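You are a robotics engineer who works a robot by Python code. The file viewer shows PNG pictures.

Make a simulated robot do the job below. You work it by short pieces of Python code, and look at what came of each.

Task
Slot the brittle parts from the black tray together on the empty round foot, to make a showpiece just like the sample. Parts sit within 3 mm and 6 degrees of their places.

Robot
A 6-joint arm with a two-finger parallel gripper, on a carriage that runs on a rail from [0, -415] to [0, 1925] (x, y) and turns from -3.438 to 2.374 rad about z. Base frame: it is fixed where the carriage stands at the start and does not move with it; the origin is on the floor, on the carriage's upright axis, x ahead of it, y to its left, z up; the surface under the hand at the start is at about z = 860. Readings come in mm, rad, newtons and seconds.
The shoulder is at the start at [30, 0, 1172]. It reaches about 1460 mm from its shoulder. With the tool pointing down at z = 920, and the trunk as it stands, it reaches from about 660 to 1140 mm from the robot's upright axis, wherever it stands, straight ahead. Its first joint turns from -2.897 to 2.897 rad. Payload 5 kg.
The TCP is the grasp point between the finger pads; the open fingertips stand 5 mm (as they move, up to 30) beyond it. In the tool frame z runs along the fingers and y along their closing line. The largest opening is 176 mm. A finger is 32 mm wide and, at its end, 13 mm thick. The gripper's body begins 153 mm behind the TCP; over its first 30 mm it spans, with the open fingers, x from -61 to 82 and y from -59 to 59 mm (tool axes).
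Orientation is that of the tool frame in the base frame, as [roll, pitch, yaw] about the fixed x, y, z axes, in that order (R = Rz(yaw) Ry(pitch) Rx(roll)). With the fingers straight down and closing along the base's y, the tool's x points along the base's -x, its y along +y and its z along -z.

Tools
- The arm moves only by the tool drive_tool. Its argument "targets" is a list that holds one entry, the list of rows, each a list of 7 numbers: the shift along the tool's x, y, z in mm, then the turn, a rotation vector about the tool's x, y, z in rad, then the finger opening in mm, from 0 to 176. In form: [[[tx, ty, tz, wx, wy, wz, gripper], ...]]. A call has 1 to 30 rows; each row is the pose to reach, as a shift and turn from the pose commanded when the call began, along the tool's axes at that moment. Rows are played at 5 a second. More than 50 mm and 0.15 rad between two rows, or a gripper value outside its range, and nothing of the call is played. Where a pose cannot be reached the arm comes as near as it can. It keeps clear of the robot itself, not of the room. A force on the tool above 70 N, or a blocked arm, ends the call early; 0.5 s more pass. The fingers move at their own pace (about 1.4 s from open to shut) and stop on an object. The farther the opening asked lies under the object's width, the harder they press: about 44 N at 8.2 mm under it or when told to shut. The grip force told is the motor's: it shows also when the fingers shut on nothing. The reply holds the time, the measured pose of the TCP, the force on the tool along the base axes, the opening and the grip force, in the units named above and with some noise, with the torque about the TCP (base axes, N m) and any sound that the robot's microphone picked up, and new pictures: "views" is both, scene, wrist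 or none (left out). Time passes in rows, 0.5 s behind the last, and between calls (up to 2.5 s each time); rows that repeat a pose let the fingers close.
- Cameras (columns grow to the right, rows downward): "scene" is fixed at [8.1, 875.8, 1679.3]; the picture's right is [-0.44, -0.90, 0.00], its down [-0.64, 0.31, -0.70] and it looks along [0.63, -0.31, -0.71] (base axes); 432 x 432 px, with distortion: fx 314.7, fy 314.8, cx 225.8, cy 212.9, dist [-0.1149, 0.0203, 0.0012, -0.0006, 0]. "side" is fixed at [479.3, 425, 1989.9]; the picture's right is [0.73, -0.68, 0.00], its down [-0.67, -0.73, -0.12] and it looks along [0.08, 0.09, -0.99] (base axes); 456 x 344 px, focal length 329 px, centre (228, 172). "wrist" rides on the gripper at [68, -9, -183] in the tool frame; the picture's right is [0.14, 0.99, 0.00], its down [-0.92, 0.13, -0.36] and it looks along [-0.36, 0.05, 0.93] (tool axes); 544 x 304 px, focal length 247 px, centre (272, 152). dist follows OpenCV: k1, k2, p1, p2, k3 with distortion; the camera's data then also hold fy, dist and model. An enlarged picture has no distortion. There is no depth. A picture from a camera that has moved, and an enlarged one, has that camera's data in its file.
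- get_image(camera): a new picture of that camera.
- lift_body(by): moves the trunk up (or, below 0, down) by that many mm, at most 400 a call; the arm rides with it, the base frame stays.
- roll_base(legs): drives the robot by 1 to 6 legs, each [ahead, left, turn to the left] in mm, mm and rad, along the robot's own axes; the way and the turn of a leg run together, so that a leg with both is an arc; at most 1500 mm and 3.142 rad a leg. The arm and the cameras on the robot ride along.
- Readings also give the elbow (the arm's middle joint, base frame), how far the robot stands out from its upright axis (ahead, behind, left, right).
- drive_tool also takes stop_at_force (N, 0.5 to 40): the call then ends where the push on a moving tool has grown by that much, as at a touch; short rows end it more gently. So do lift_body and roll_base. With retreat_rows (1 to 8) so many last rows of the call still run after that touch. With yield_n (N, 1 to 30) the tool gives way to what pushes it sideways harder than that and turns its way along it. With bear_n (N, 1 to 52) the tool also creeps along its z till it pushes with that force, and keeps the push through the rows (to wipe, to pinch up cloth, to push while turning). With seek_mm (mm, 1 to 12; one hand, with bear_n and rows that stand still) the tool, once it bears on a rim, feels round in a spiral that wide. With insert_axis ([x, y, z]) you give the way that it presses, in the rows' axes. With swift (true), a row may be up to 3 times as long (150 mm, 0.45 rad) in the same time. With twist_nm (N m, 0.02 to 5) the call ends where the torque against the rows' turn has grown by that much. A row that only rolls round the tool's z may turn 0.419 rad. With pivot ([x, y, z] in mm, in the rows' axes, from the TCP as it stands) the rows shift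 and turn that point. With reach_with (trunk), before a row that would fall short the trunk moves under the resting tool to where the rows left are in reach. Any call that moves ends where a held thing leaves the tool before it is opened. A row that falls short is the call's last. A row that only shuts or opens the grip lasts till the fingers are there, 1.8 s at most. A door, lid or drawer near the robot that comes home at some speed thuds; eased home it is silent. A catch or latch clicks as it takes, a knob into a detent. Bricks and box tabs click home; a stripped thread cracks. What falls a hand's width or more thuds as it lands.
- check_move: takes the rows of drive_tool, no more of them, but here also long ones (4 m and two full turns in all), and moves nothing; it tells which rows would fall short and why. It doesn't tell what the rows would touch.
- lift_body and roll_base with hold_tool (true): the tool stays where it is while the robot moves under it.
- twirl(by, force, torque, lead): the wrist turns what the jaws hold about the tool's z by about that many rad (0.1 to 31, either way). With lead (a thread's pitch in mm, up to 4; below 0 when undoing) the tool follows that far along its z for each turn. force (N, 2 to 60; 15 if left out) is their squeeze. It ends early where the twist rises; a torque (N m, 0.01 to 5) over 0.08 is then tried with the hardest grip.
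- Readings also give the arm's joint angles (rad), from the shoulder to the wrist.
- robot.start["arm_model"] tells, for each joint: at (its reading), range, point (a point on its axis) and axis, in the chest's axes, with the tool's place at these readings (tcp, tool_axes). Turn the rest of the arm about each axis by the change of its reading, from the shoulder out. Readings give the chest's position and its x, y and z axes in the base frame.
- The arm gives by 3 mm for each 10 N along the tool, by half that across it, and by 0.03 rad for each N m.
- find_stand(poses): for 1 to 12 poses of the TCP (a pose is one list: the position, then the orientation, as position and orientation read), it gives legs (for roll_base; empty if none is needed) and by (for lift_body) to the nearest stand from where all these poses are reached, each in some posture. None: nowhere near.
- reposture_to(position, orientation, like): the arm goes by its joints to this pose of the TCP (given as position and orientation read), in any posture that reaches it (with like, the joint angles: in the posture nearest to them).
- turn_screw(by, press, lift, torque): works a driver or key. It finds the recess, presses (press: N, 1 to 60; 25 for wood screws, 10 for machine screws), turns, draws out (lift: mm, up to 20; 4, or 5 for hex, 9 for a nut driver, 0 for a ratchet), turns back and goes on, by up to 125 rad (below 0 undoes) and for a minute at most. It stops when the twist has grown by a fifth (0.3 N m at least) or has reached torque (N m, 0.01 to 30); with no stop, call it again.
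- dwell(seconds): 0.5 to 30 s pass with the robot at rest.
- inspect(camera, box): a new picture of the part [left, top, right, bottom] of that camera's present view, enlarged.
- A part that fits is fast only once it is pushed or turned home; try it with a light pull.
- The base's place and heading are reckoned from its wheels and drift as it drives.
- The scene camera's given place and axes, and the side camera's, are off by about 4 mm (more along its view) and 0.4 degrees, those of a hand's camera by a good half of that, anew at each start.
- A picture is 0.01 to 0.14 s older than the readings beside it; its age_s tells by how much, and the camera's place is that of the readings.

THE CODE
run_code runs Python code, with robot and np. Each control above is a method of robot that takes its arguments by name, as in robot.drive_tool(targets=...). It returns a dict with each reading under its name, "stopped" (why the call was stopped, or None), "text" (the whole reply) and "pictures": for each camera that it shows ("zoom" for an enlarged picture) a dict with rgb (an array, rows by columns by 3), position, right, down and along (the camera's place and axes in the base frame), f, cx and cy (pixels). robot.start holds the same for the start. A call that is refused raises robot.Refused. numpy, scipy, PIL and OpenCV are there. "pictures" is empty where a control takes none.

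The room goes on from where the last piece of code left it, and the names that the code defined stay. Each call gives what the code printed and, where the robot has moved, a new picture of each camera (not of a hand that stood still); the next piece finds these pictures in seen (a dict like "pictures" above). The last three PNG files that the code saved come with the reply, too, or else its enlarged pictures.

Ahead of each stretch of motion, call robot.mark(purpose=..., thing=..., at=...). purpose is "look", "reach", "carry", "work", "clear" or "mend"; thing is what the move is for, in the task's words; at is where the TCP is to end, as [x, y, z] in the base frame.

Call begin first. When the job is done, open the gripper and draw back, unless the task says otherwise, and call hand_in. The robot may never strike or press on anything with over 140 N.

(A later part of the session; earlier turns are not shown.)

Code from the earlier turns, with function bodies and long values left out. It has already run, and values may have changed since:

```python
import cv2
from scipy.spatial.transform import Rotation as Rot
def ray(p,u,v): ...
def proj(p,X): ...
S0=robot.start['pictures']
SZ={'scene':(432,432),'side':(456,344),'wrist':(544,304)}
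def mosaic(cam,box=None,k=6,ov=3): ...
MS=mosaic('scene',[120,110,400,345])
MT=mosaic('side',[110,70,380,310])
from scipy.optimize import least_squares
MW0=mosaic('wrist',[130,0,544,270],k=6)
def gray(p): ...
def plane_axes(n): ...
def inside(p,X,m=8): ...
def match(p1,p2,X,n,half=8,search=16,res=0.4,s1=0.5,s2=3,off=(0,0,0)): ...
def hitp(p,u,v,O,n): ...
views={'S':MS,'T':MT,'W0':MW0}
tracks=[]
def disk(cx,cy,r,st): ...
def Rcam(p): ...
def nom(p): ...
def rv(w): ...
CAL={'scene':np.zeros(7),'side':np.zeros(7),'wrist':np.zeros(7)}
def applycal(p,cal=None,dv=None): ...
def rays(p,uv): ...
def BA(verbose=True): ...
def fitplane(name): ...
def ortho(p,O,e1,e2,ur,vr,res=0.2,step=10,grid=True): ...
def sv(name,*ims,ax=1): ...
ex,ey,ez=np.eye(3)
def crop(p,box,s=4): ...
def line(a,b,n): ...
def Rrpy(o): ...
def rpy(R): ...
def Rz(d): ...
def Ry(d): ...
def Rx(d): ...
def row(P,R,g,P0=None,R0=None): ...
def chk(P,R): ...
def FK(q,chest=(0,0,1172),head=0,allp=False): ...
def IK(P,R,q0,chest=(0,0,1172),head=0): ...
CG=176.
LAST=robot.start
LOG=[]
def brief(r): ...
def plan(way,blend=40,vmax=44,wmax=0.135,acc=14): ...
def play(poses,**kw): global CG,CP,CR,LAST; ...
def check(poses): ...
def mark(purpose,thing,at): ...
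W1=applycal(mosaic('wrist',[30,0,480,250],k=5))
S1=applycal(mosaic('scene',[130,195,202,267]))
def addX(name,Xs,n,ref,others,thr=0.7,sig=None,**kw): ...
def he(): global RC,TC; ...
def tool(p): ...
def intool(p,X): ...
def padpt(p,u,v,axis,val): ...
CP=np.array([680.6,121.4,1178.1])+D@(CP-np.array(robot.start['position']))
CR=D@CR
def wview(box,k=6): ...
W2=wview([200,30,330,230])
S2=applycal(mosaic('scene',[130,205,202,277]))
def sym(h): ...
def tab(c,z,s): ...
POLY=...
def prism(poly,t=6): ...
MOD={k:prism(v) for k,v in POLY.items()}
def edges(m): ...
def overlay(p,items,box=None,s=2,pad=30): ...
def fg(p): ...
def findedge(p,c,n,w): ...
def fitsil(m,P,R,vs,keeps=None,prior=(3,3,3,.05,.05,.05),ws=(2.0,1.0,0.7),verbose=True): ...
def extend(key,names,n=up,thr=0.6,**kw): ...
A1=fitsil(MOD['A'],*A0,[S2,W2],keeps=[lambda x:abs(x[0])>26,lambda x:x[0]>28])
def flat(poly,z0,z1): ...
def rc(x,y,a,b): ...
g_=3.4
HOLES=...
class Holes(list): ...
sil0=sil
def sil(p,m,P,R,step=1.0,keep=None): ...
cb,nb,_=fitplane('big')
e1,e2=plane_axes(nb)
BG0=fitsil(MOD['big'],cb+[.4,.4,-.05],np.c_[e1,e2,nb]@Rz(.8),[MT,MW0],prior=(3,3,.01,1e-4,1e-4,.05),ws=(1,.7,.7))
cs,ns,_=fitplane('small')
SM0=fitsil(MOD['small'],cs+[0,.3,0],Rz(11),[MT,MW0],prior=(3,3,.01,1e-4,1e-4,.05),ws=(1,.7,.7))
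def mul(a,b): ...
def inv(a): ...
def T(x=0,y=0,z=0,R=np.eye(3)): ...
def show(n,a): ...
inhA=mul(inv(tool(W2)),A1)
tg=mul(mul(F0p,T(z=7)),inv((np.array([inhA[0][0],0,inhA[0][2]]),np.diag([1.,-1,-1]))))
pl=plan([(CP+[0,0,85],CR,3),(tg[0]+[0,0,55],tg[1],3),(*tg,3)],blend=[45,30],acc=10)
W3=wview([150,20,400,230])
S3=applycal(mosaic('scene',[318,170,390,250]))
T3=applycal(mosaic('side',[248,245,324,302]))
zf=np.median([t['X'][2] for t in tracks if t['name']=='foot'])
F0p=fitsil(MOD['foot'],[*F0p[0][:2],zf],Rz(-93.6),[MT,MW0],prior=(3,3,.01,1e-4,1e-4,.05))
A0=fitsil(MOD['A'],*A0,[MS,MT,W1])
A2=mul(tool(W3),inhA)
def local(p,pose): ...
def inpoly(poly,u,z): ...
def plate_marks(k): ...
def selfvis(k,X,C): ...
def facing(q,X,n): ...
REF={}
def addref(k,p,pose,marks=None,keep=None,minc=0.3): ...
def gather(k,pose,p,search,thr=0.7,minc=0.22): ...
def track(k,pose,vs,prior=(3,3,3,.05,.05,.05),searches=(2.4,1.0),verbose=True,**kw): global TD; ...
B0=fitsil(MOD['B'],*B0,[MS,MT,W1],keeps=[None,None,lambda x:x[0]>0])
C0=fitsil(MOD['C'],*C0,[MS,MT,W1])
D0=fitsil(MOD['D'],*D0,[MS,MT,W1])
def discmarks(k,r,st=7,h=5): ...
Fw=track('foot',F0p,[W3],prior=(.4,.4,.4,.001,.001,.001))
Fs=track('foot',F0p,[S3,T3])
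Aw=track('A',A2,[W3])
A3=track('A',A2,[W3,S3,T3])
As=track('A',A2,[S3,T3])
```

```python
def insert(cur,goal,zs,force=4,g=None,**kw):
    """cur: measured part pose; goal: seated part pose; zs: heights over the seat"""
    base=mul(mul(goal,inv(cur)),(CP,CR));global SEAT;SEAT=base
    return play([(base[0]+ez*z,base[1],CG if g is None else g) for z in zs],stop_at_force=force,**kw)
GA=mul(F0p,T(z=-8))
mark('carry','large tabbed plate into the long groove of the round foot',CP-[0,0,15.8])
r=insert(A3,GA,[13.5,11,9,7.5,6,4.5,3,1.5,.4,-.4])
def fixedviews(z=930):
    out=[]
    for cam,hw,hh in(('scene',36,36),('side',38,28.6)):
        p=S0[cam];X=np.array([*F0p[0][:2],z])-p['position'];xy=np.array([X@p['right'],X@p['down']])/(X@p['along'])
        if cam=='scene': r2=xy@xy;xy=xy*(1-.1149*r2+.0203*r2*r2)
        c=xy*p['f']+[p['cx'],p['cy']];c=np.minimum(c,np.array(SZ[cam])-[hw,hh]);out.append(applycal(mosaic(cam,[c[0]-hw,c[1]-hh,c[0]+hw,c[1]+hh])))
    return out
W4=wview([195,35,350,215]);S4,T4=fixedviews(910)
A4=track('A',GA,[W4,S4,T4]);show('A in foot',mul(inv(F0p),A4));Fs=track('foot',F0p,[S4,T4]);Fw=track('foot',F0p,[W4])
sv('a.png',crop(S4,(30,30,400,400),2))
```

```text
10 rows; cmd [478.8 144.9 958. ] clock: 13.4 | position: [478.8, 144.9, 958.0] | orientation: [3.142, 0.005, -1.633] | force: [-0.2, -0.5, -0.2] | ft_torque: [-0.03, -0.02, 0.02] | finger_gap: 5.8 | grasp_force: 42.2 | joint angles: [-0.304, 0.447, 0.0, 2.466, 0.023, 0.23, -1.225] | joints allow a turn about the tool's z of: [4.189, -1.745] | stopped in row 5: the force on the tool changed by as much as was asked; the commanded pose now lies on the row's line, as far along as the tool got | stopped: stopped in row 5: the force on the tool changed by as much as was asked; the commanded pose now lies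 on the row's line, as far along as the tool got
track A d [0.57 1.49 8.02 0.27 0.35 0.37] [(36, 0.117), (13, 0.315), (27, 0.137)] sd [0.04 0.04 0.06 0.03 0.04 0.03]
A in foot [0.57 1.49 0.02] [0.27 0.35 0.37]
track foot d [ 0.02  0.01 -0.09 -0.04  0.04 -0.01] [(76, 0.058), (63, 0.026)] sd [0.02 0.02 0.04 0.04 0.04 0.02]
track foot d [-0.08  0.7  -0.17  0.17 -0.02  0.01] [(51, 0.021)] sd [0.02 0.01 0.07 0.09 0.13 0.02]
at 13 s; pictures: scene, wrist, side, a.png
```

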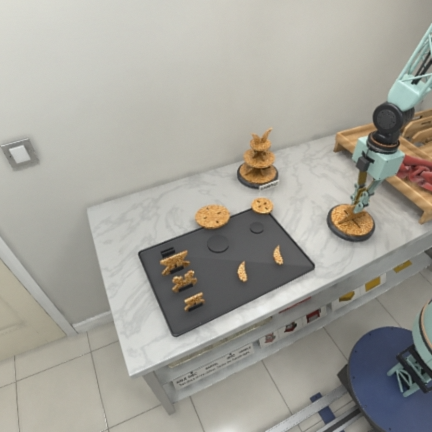

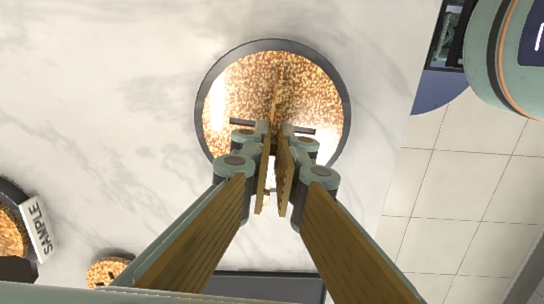

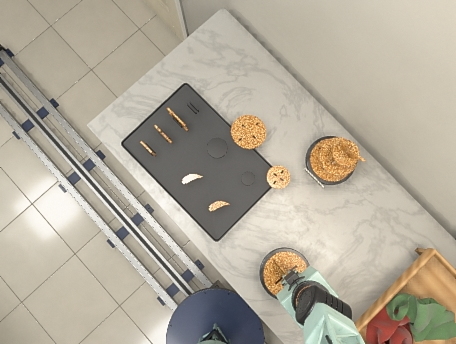

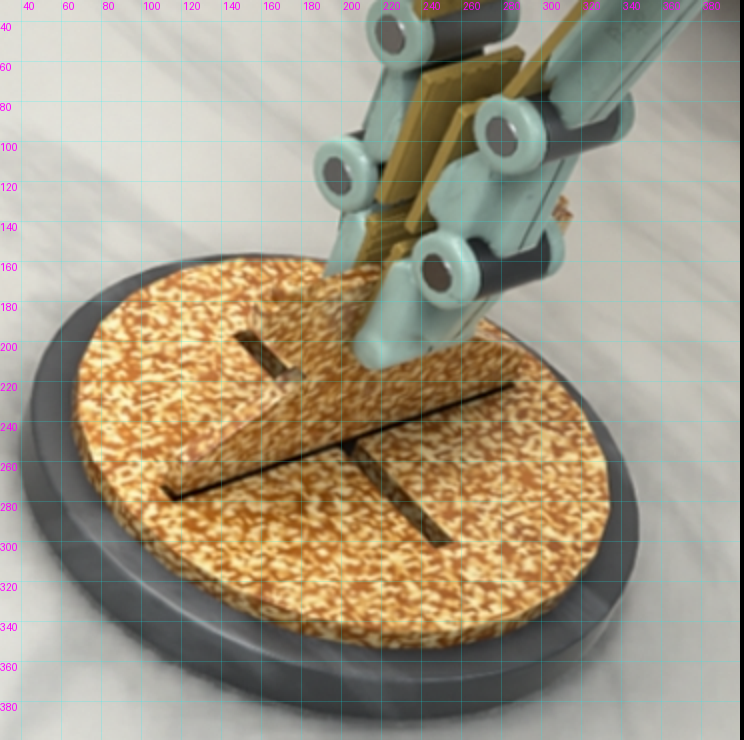

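```python
import re
def play(poses,**kw):
    global CP,CR,CG,LAST
    for i in range(0,len(poses),30):
        ch=poses[i:i+30];st=(CP,CR,CG)
        r=robot.drive_tool(targets=[[row(*p) for p in ch]],**kw);LAST=r
        CP,CR,CG=np.array(ch[-1][0],float),ch[-1][1],ch[-1][2]
        if r['stopped']:
            m=re.search(r'row (\d+)',r['stopped']);x=np.array(r['position'])
            if m and "row's line" in r['stopped']:
                j=int(m.group(1));a,b=([st]+ch)[j-1],ch[j-1];d=b[0]-a[0]
                CP=a[0]+d*((x-a[0])@d)/max(d@d,1e-9);CR=b[1];CG=b[2]
            else: CP=x;CR=Rrpy(r['orientation'])
        LOG.append((CP.copy(),CR.copy(),CG,{k:v for k,v in r.items() if k!='pictures'}));print(len(ch),'rows; cmd',CP.round(2),brief(r))
        if r['stopped']: break
    return r
def brief(r): return ' | '.join(l for l in r['text'].split('\n') if not l.startswith(('elbow','trunk','stands','chest','robot x','joints allow')))
CP=np.array([*SEAT[0][:2],958.0]);CR=SEAT[1];print(CP)
def reg(p,k='foot',pose=None,**kw):
    pose=F0p if pose is None else pose
    # prior: the error is a small turn about the wrist, so it is wider in shift than in turn
    e=track(k,pose,[p],prior=(1,1,.6,.002,.002,.003),**kw);D=mul(pose,inv(e))
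    R=D[1]@Rcam(p);P=D[0]+D[1]@p['position'];c=CAL['wrist']
    p['dv']=np.r_[p['R0'].T@(P-p['P0'])-c[:3],Rot.from_matrix(p['R0'].T@R).as_rotvec()-c[3:6]];return applycal(p)
reg(W4);A4=track('A',A4,[W4,S4,T4]);show('A in foot',mul(inv(F0p),A4))
def ttool(p):
    c=CAL['wrist'];R0=Rcam(p)@rv(c[3:6]).T;P0=p['position']-R0@c[:3];R=R0@RC.T;return P0-R@TC,R
for w,a in((W3,A3),(W4,A4)): show('read tool',tool(w));show('true tool',ttool(w));show(' in hand',mul(inv(ttool(w)),a))
show('cmd',(CP,CR));print(he())
```

```text
[479.62790016 142.88722916 958.        ]
track foot d [-0.08  0.7  -0.18  0.1   0.    0.01] [(51, 0.021)] sd [0.02 0.01 0.07 0.07 0.09 0.02]
track A d [ 0.21 -0.35  0.29 -0.03 -0.14 -0.41] [(36, 0.175), (142, 0.1), (27, 0.145)] sd [0.03 0.03 0.02 0.02 0.02 0.02]
A in foot [0.79 1.13 0.3 ] [ 0.23  0.22 -0.04]
read tool [478.93 144.95 965.1 ] [179.88  -0.23 -93.55]
true tool [478.91 144.91 965.17] [179.88  -0.23 -93.55]
 in hand [ 0.85  0.14 69.  ] [-179.68   -0.04    0.03]
read tool [480.72 143.42 957.73] [-179.91    0.24  -93.57]
true tool [480.14 143.37 957.9 ] [179.99   0.24 -93.59]
 in hand [ 0.91  0.17 69.16] [-179.75    0.03    0.04]
cmd [479.63 142.89 958.  ] [179.82   0.19 -93.56]
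(array([[  67.39,   -9.2 , -182.63],
       [  67.76,  -10.51, -181.8 ],
       [  68.31,   -9.56, -182.1 ],
       [  66.29,  -11.09, -181.48],
       [  69.18,  -11.76, -181.91]]), array([[ 0.8,  1.9,  0.4],
       [-0.3,  0. ,  1.3],
       [-1.8, -0.4, -1.7],
       [ 0.8, -1. ,  0.3],
       [ 0.5, -0.5, -0.3]]))
at 13 s; pictures: none, as the robot has not moved
```

```python
def nudge(cur,goal,dz=0,rot=0,gain=1,**kw):
    d=(goal[0]-cur[0])*gain;d[2]=dz;w=Rot.from_matrix(goal[1]@cur[1].T).as_rotvec()*rot;Rw=rv(w)
    return play([(cur[0]+d+Rw@(CP-cur[0]),Rw@CR,CG)],**kw)
def look(k,guess,box=[195,35,350,215],z=910,base=('foot',None)):
    global W,S,TT
    W=wview(box);S,TT=fixedviews(z);reg(W,*base);ps=track(k,guess,[W,S,TT]);show(k+' in foot',mul(inv(F0p),ps));show('cmd',(CP,CR));show('read',tool(W));show('true',ttool(W));return ps
r=nudge(A4,GA,dz=0.3)
A5=look('A',mul(GA,T(z=8.6)))
```

```text
1 rows; cmd [478.55 143.75 958.3 ] clock: 13.8 | position: [478.3, 142.6, 958.4] | orientation: [-3.14, 0.004, -1.631] | force: [0.1, -0.4, 0.3] | ft_torque: [-0.02, -0.05, 0.01] | finger_gap: 5.8 | grasp_force: 42.1 | joint angles: [-0.305, 0.445, 0.0, 2.468, 0.019, 0.227, -1.222]
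track foot d [-0.64 -0.86  0.33  0.1   0.01  0.04] [(52, 0.021)] sd [0.02 0.01 0.07 0.07 0.09 0.02]
track A d [ 0.6   0.77 -0.29  0.31  0.19 -0.02] [(36, 0.164), (141, 0.107), (27, 0.187)] sd [0.03 0.03 0.02 0.02 0.02 0.02]
A in foot [0.6  0.77 0.31] [ 0.31  0.19 -0.02]
cmd [478.55 143.75 958.3 ] [179.82   0.19 -93.56]
read [478.09 144.25 958.39] [-179.91    0.24  -93.52]
true [479.03 143.56 958.06] [179.99   0.23 -93.56]
at 14 s; pictures: scene, wrist, side, 223_zoom.png, 224_zoom.png, 225_zoom.png
```

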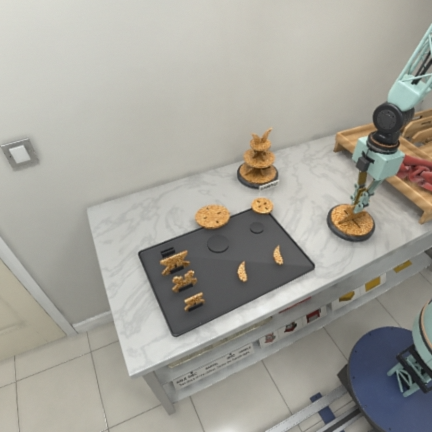

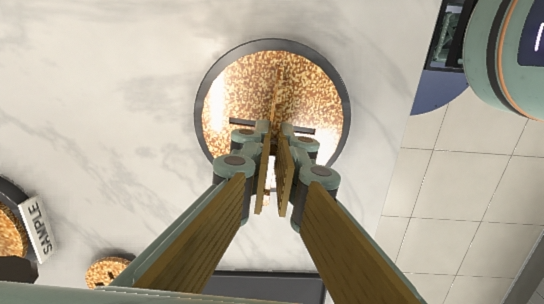

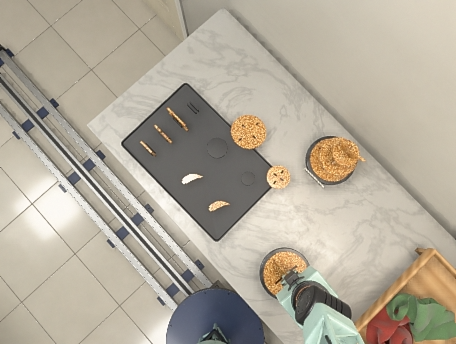

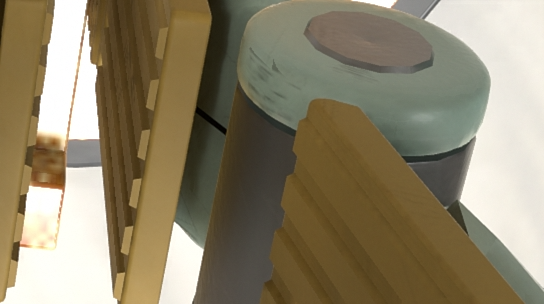

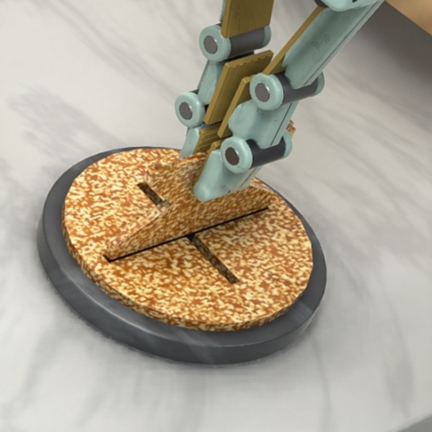

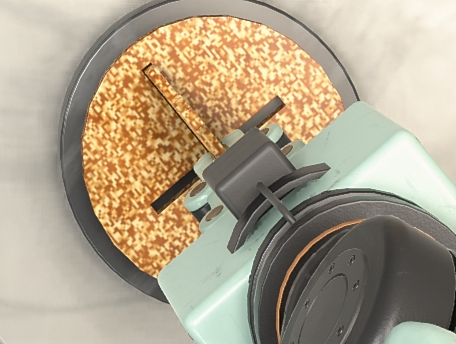

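```python
for w,s,t,g in((W3,S3,T3,A3),(W4,S4,T4,A4),(W,S,TT,A5)):
    a=track('A',g,[w],prior=(3,3,.2,.05,.05,.05));show(' wrist',mul(inv(F0p),a));show('   in hand',mul(inv(ttool(w)),a))
    a=track('A',g,[s,t]);show(' fixed',mul(inv(F0p),a))
    show('   foot',mul(inv(F0p),track('foot',F0p,[w],prior=(1,1,.6,.002,.002,.003),verbose=False)))
sv('a.png',crop(W,(390,140,590,440),4),overlay(W,[(MOD['A'],*A5),(MOD['foot'],*F0p)],box=(390,140,590,440),s=4))
```

```text
track A d [-0.15 -0.02 -0.06  0.07  0.14  0.1 ] [(36, 0.112)] sd [0.04 0.11 0.17 0.06 0.04 0.1 ]
 wrist [-0.3  -0.32  7.68] [ 0.25 -0.06  0.11]
   in hand [ 0.69 -0.54 69.25] [-179.59   -0.16   -0.06]
track A d [ 0.03 -0.02 -0.01 -0.07 -0.02  0.03] [(143, 0.078), (27, 0.114)] sd [0.04 0.04 0.04 0.03 0.02 0.03]
 fixed [-0.12 -0.32  7.73] [ 0.12 -0.22  0.03]
   foot [-0.01 -0.02 -0.04] [ 0.04 -0.01  0.02]
track A d [-0.18 -0.01 -0.02  0.09  0.17  0.12] [(36, 0.113)] sd [0.04 0.11 0.17 0.06 0.04 0.1 ]
 wrist [0.61 1.13 0.29] [0.33 0.39 0.07]
   in hand [ 0.72 -0.53 69.37] [-179.63   -0.12   -0.06]
track A d [ 0.   -0.04  0.01 -0.1  -0.02  0.05] [(142, 0.088), (27, 0.138)] sd [0.04 0.04 0.04 0.03 0.02 0.03]
 fixed [0.79 1.09 0.31] [0.14 0.2  0.  ]
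   foot [ 0.   -0.    0.01] [ 0.04 -0.01 -0.  ]
track A d [-0.11 -0.04 -0.03  0.06  0.17  0.09] [(36, 0.101)] sd [0.04 0.11 0.17 0.06 0.04 0.1 ]
 wrist [0.49 0.73 0.29] [0.36 0.36 0.07]
   in hand [ 0.72 -0.54 69.33] [-179.62   -0.13   -0.05]
track A d [-0.12 -0.14  0.16 -0.11 -0.02  0.05] [(140, 0.09), (27, 0.121)] sd [0.04 0.04 0.04 0.03 0.02 0.03]
 fixed [0.48 0.63 0.47] [0.19 0.17 0.03]
   foot [ 0.   -0.    0.01] [ 0.04  0.   -0.  ]
at 14 s; pictures: a.png
```

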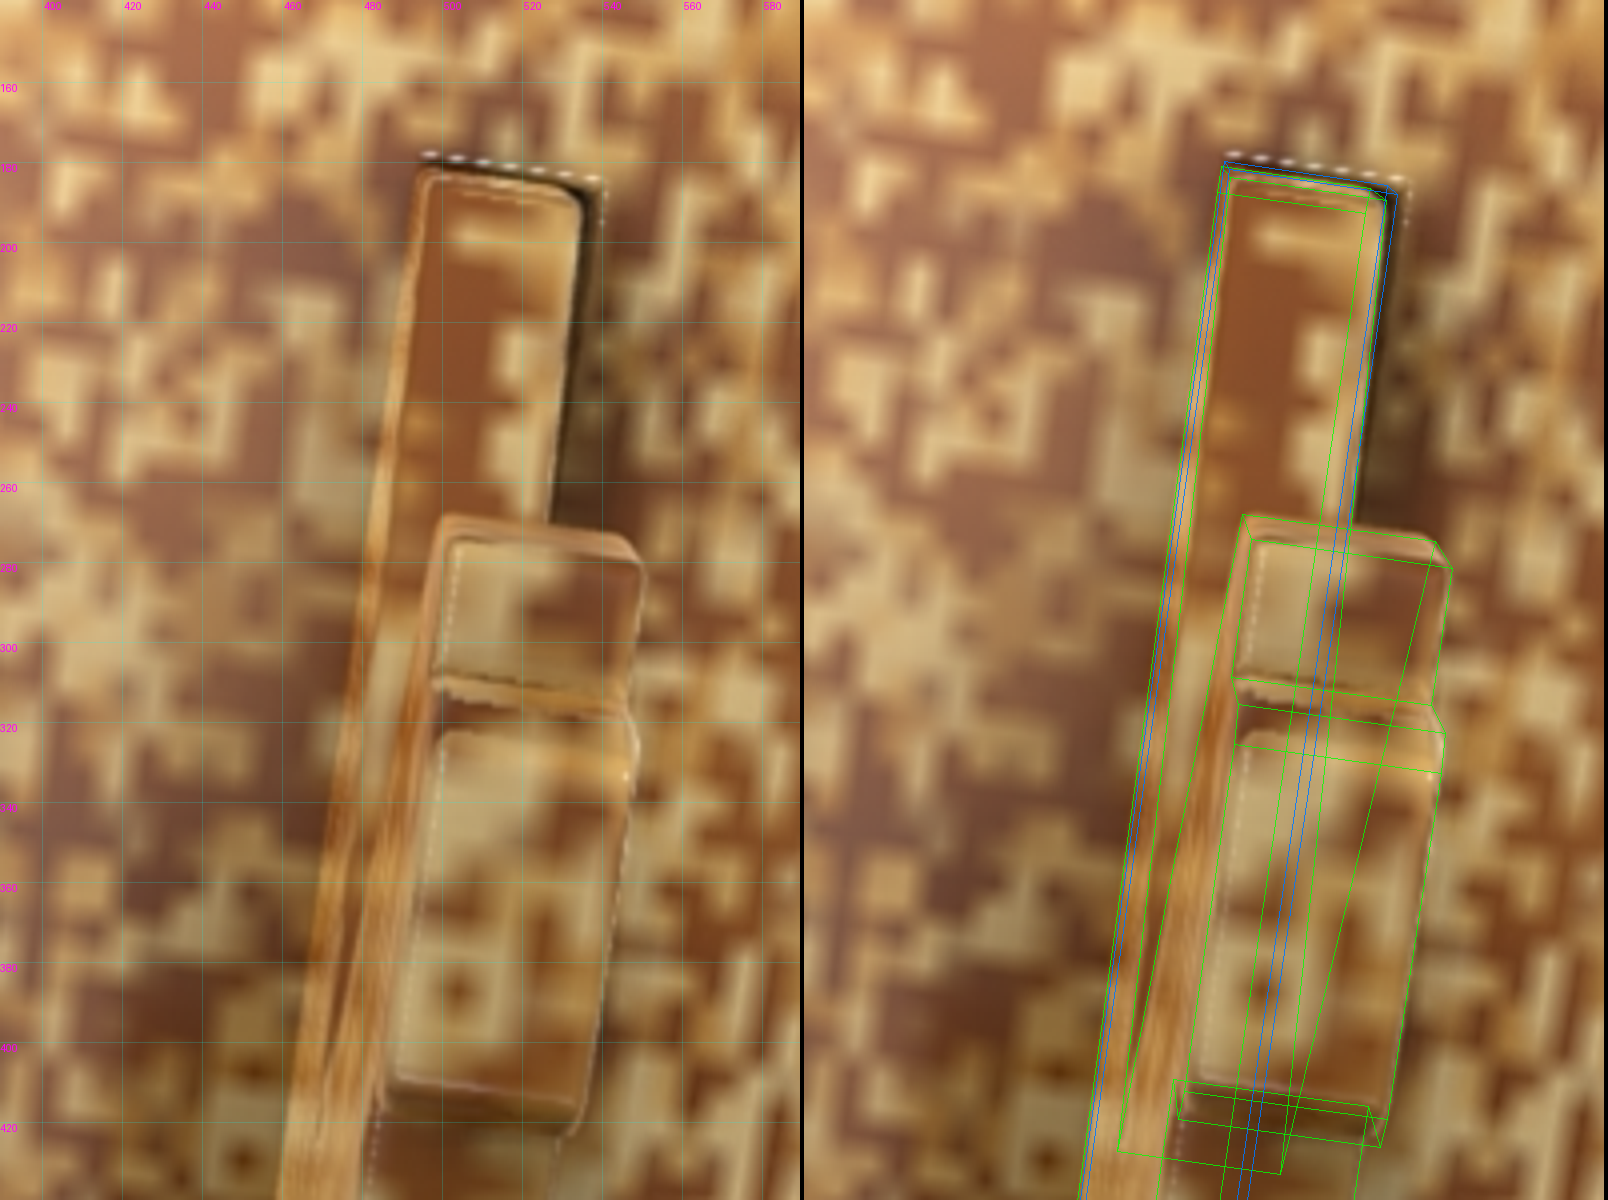

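```python
d=F0p[1]@np.array([-.45,-.65,0]);b=CP+d
r=play([(b+ez*z,CR,CG) for z in(0.05,-0.3,-1.2,-2.6,-4.2,-5.8,-7.2,-8.1,-8.7)],stop_at_force=4)
A6=look('A',mul(GA,T(z=max(0,CP[2]-950))))
sv('a.png',crop(S,(30,30,400,400),2))
```

```text
9 rows; cmd [477.92 144.24 957.8 ] clock: 15.2 | position: [478.0, 143.4, 957.8] | orientation: [-3.14, 0.005, -1.631] | force: [1.5, -0.4, -0.5] | ft_torque: [-0.03, -0.03, -0.04] | finger_gap: 5.8 | grasp_force: 42.2 | joint angles: [-0.307, 0.445, 0.0, 2.47, 0.023, 0.225, -1.225] | stopped in row 4: the force on the tool changed by as much as was asked; the commanded pose now lies on the row's line, as far along as the tool got
track foot d [-1.24 -0.21  0.04 -0.02 -0.04  0.03] [(51, 0.02)] sd [0.02 0.01 0.07 0.07 0.08 0.02]
track A d [ 0.01 -0.39  0.15  0.27  0.24  0.01] [(37, 0.148), (139, 0.077), (24, 0.145)] sd [0.03 0.03 0.02 0.02 0.02 0.02]
A in foot [ 0.01 -0.39 -0.05] [0.27 0.24 0.01]
cmd [477.92 144.24 957.8 ] [179.82   0.19 -93.56]
read [477.88 145.53 957.8 ] [179.97   0.23 -93.5 ]
true [477.99 144.24 957.76] [179.98   0.27 -93.53]
at 15 s; pictures: scene, wrist, side, a.png
```

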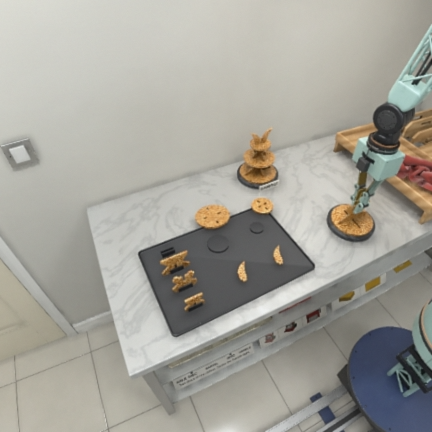

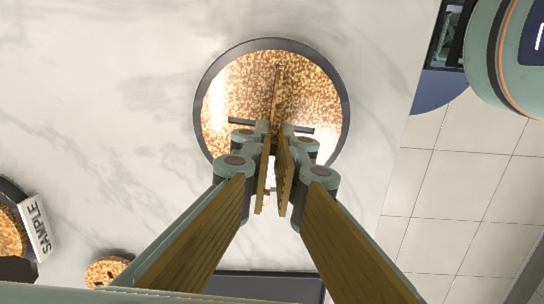

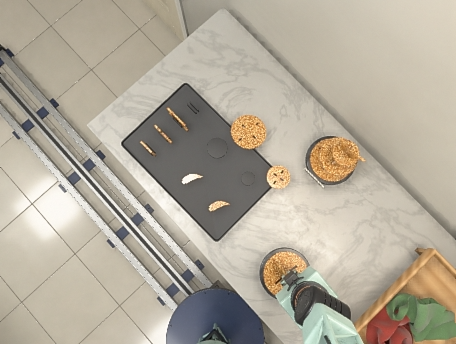

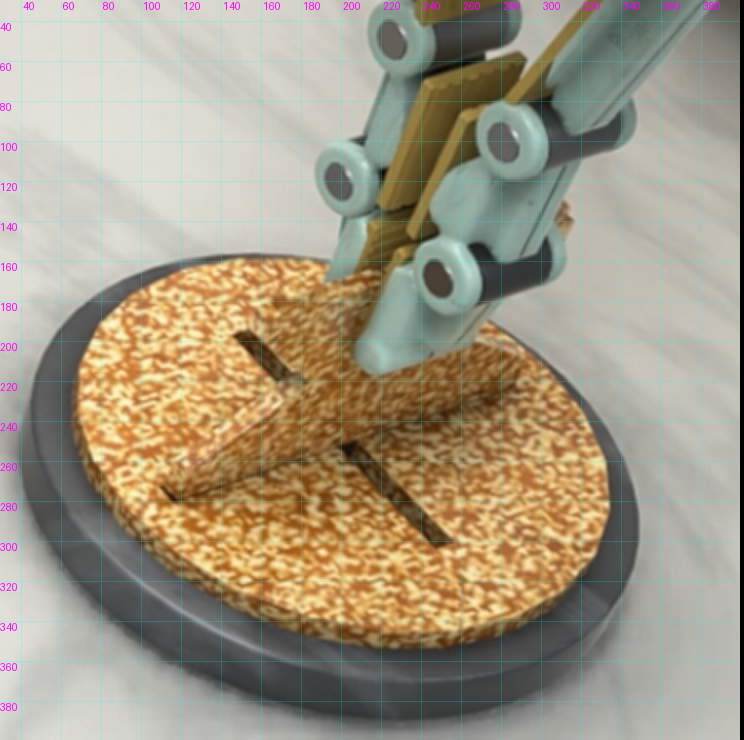

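```python
b=CP+F0p[1]@np.array([0,.38,0])
r=play([(b,CR,CG)]);LAST=robot.dwell(seconds=1.0);print(brief(LAST))
A7=look('A',mul(GA,T(z=8)))
sv('a.png',crop(W,(390,140,590,340),3))
```

```text
1 rows; cmd [478.3  144.21 957.8 ] clock: 15.5 | position: [478.0, 143.4, 957.8] | orientation: [-3.14, 0.005, -1.631] | force: [1.2, 0.4, 0.5] | ft_torque: [0.0, 0.0, 0.02] | finger_gap: 5.8 | grasp_force: 42.0 | joint angles: [-0.307, 0.445, 0.0, 2.47, 0.024, 0.225, -1.227]
clock: 16.5 | position: [478.0, 143.4, 957.8] | orientation: [-3.14, 0.005, -1.631] | force: [-0.2, 0.2, 0.6] | mean force: [0.56, -0.12, 0.12] | ft_torque: [0.0, -0.04, 0.01] | finger_gap: 5.8 | grasp_force: 42.1 | joint angles: [-0.307, 0.445, 0.0, 2.47, 0.024, 0.225, -1.227]
track foot d [-1.18 -0.22 -0.03 -0.02 -0.04  0.01] [(51, 0.019)] sd [0.02 0.01 0.07 0.07 0.08 0.02]
track A d [-0.02 -0.4  -0.04  0.25  0.27  0.03] [(37, 0.144), (140, 0.077), (24, 0.147)] sd [0.03 0.03 0.02 0.02 0.02 0.02]
A in foot [-0.02 -0.4  -0.04] [0.25 0.27 0.03]
cmd [478.3  144.21 957.8 ] [179.82   0.19 -93.56]
read [477.88 145.48 957.71] [179.96   0.25 -93.51]
true [478.   144.24 957.75] [179.98   0.29 -93.52]
at 17 s; pictures: scene, wrist, side, a.png
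```

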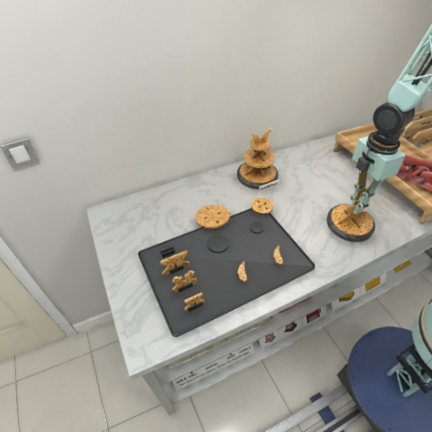

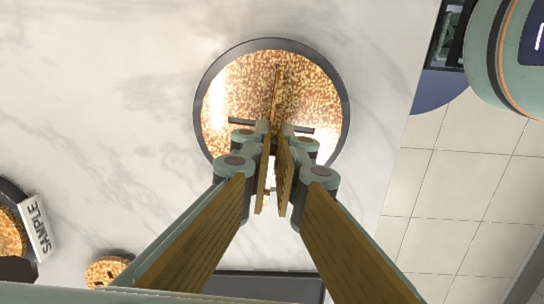

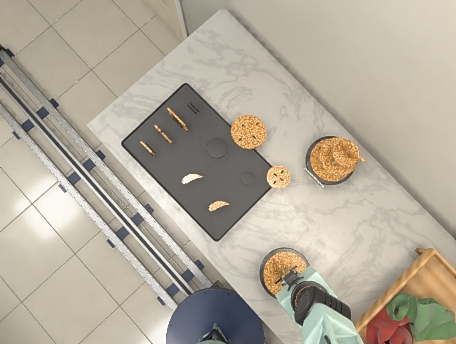

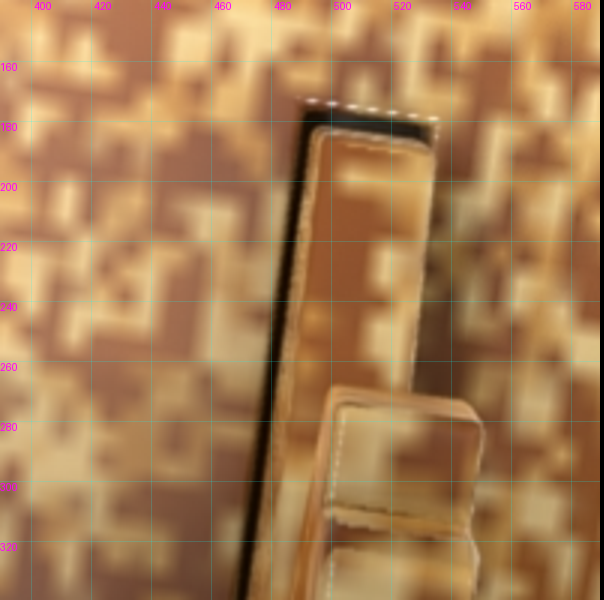

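```python
b=CP+F0p[1]@np.array([0,.3,0])
r=play([(b+ez*z,CR,CG) for z in(-0.3,-1.2,-2.6,-4.2,-5.8,-7.2,-8.0,-8.5)],stop_at_force=6)
A8=look('A',mul(GA,T(z=max(0,r['position'][2]-950))))
sv('a.png',crop(S,(30,30,400,400),2),crop(W,(390,140,590,340),3))
```

```text
8 rows; cmd [478.6  144.19 957.7 ] clock: 17.8 | position: [478.7, 144.2, 957.7] | orientation: [3.142, 0.005, -1.631] | force: [-0.3, -0.2, 0.0] | ft_torque: [-0.03, -0.01, 0.01] | finger_gap: 5.8 | grasp_force: 41.7 | joint angles: [-0.307, 0.449, 0.0, 2.468, 0.026, 0.225, -1.227] | stopped in row 4: the force on the tool changed by as much as was asked; the commanded pose now lies on the row's line, as far along as the tool got
track foot d [-1.23  0.03 -0.46  0.09  0.01  0.02] [(51, 0.023)] sd [0.02 0.01 0.07 0.07 0.09 0.02]
track A d [-0.86 -0.06 -0.75  0.19  0.31  0.01] [(36, 0.136), (141, 0.082), (27, 0.148)] sd [0.03 0.03 0.02 0.02 0.02 0.02]
A in foot [-0.86 -0.06 -1.05] [0.19 0.31 0.01]
cmd [478.6  144.19 957.7 ] [179.82   0.19 -93.56]
read [478.45 146.22 956.3 ] [-179.96    0.33  -93.52]
true [478.45 145.   956.75] [179.95   0.32 -93.54]
at 18 s; pictures: scene, wrist, side, a.png
```

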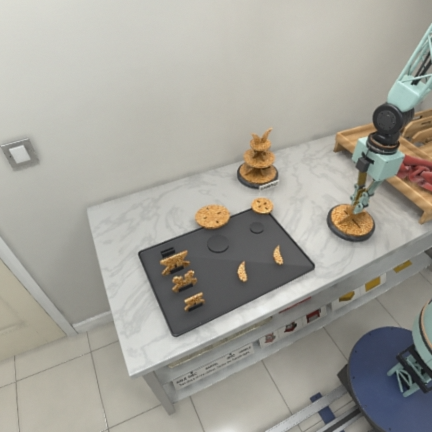

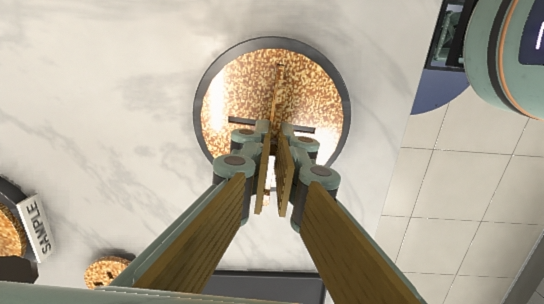

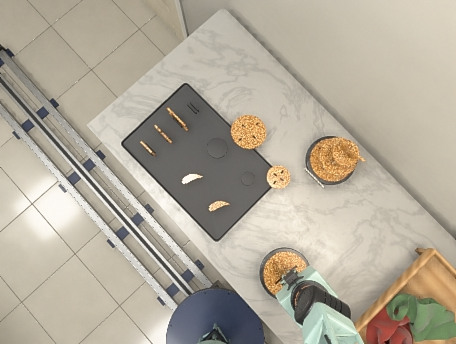

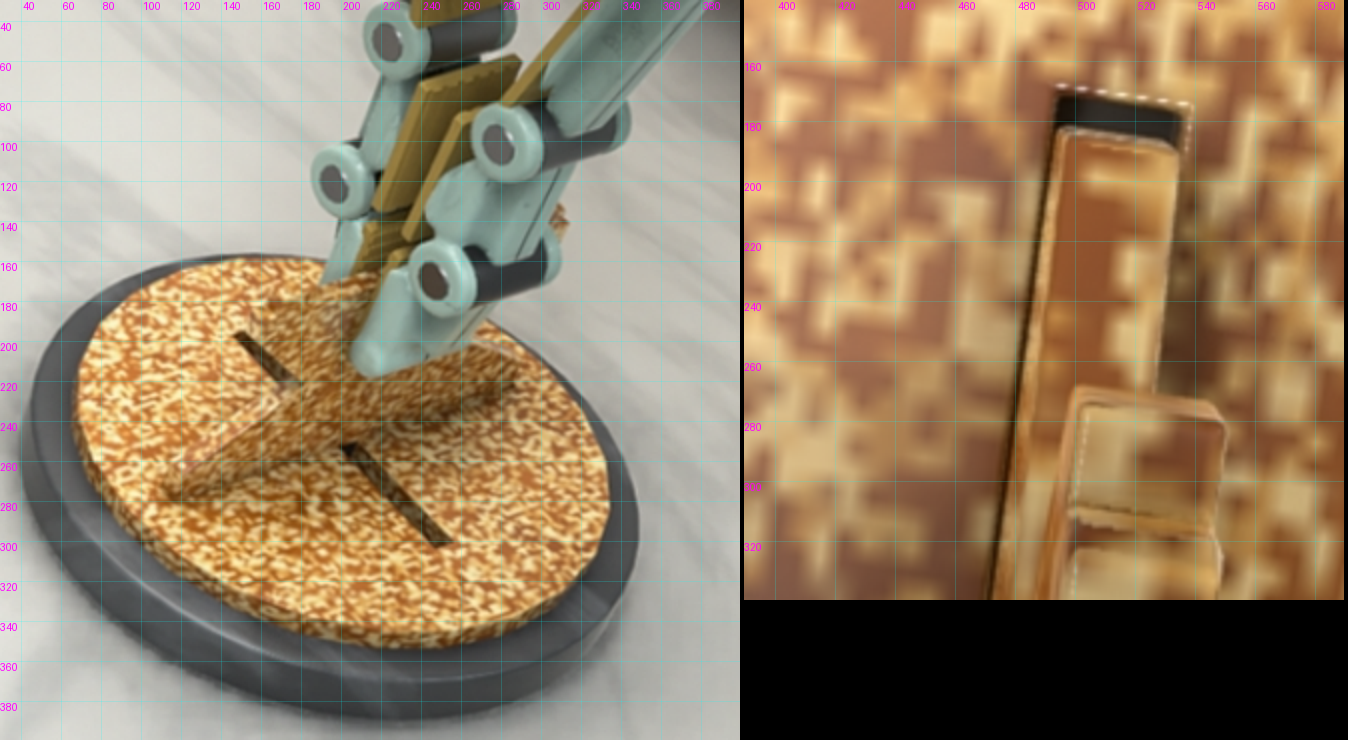

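```python
b=CP+F0p[1]@np.array([0.95,0,0])
r=play([(b+ez*z,CR,CG) for z in(0,-0.4,-1.4,-2.8,-4.3,-5.8,-7.0,-7.8,-8.3)],stop_at_force=6)
A9=look('A',mul(GA,T(z=max(0,r['position'][2]-950))))
sv('a.png',crop(S,(30,30,400,400),2),crop(W,(390,140,590,340),3))
```

```text
9 rows; cmd [478.54 143.25 951.2 ] clock: 20.0 | position: [478.4, 144.4, 951.2] | orientation: [3.142, 0.005, -1.631] | force: [0.0, 0.6, -0.1] | ft_torque: [-0.05, 0.0, 0.03] | finger_gap: 5.8 | grasp_force: 42.3 | joint angles: [-0.305, 0.461, 0.0, 2.471, 0.026, 0.208, -1.23] | stopped in row 8: the force on the tool changed by as much as was asked; the commanded pose now lies on the row's line, as far along as the tool got
track foot d [0. 0. 0. 0. 0. 0.] [0] sd [1.   1.   0.6  0.11 0.11 0.17]
track A d [ 0.01  0.18 -0.78  0.03  0.22  0.05] [(1, 0.772), (110, 0.089), (27, 0.131)] sd [0.04 0.04 0.04 0.04 0.03 0.04]
A in foot [ 0.01  0.18 -7.58] [0.03 0.22 0.05]
cmd [478.54 143.25 951.2 ] [179.82   0.19 -93.56]
read [478.37 146.79 949.79] [-179.99    0.32  -93.45]
true [478.37 146.79 949.79] [-179.99    0.32  -93.45]
at 20 s; pictures: scene, wrist, side, a.png
```

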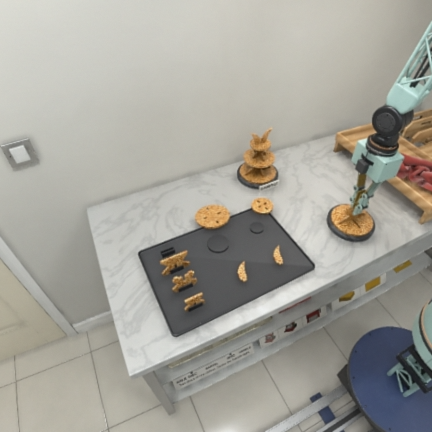

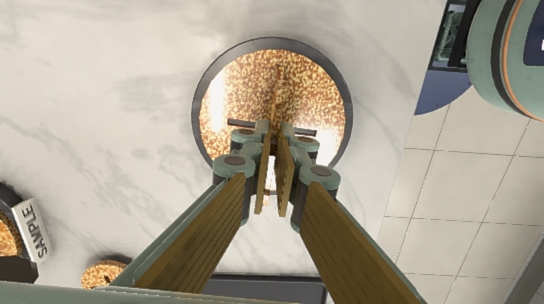

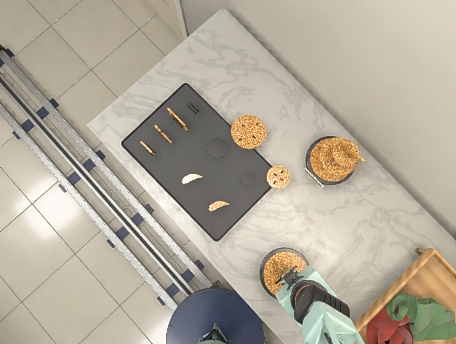

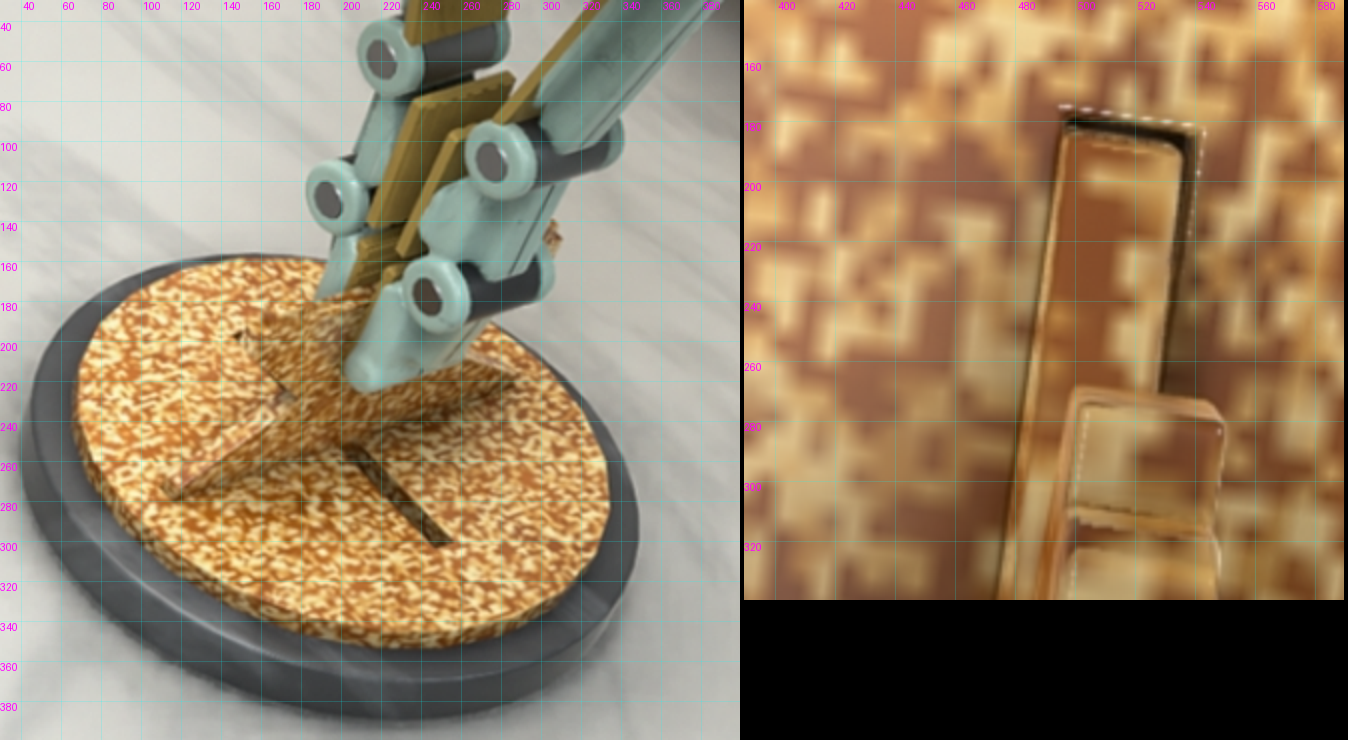

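```python
P_,R_=ttool(W1);o1,d1=ray(W1,1470,703);o2,d2=ray(S1,184,224)
o1,d1=(o1-P_)@R_,d1@R_;o2,d2=(o2-P_)@R_*[-1,1,1],d2@R_*[-1,1,1]
s_=np.linalg.lstsq(np.c_[d1,-d2],o2-o1,rcond=None)[0];print('knuckle hub',o1+d1*s_[0],o2+d2*s_[1])
def reg(p,k='foot',pose=None,**kw):
    pose=F0p if pose is None else pose
    e=track(k,pose,[p],prior=(1.5,1.5,1,.002,.002,.003),searches=(5,1.2),**kw);D=mul(pose,inv(e))
    R=D[1]@Rcam(p);P=D[0]+D[1]@p['position'];c=CAL['wrist']
    p['dv']=np.r_[p['R0'].T@(P-p['P0'])-c[:3],Rot.from_matrix(p['R0'].T@R).as_rotvec()-c[3:6]];return applycal(p)
FLIP=np.diag([1.,-1,-1])
def yawonly(a): return a[0],Rz(np.degrees(rpy(a[1])[2]))
gB=mul(yawonly(B0),T(-24,0,76,FLIP));show('gB',gB)
mark('clear','large tabbed plate',CP+[0,0,60])
r=play([(CP,CR,20)])
pl=plan([(CP+[0,0,75],CR,20),(gB[0]+[0,0,75],gB[1],20),(*gB,20)],blend=[30,30],acc=10)
print(len(pl),check(pl))
mark('reach','large slotted plate on the black tray',gB[0])
r=play(pl)
W5=wview([195,20,480,215],k=5);S5=applycal(mosaic('scene',[140,225,212,297]));S,TT=fixedviews(915)
Af=track('A',GA,[S,TT]);show('A in foot',mul(inv(F0p),Af));track('foot',F0p,[S,TT])
track('B',B0,[S5]);reg(W5,'C',C0);show('true',ttool(W5));show('B in tool',mul(inv(ttool(W5)),B0))
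sv('a.png',crop(S,(30,30,400,400),2),overlay(W5,[(MOD['B'],*B0)],s=1.3,pad=120))
```

```text
knuckle hub [ 18.06369998  34.04852452 -16.03489279] [ 16.38114354  33.84262573 -16.4892328 ]
gB [564.72 790.19 940.75] [180.     0.   -88.15]
1 rows; cmd [478.54 143.25 951.2 ] clock: 20.6 | position: [478.4, 144.4, 951.1] | orientation: [3.142, 0.005, -1.631] | force: [-0.1, 0.5, 0.2] | mean force: [0.2, 0.02, -0.23] | ft_torque: [0.02, 0.01, -0.01] | finger_gap: 19.8 | grasp_force: 0.1 | joint angles: [-0.305, 0.461, 0.0, 2.471, 0.026, 0.208, -1.229]
23 every row is in reach
23 rows; cmd [564.72 790.19 940.75] clock: 25.5 | position: [565.5, 790.5, 939.4] | orientation: [3.14, -0.004, -1.539] | force: [0.3, -0.1, 0.3] | ft_torque: [-0.02, 0.01, -0.01] | finger_gap: 19.8 | grasp_force: 0.2 | joint angles: [-0.976, 0.941, 0.0, 1.272, -0.003, 0.93, -0.625]
track A d [ 0.16  0.25 -0.06 -0.04 -0.11  0.02] [(246, 0.082), (68, 0.126)] sd [0.04 0.04 0.03 0.03 0.02 0.02]
A in foot [ 0.16  0.25 -8.06] [-0.04 -0.11  0.02]
track foot d [ 0.01  0.02 -0.1  -0.03  0.02 -0.01] [(79, 0.053), (100, 0.024)] sd [0.02 0.01 0.03 0.04 0.04 0.02]
track B d [ 0.12  0.49 -0.81 -0.06  0.05  0.1 ] [(122, 0.062)] sd [0.08 0.33 0.49 0.05 0.04 0.05]
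track C d [-0.23  0.85 -0.13  0.07  0.03  0.01] [(101, 0.046)] sd [0.03 0.04 0.09 0.03 0.03 0.03]
true [564.98 789.68 939.97] [-179.96   -0.25  -88.22]
B in tool [23.16  0.25 75.32] [-180.     -0.26   -0.08]
at 25 s; pictures: scene, wrist, side, a.png
```

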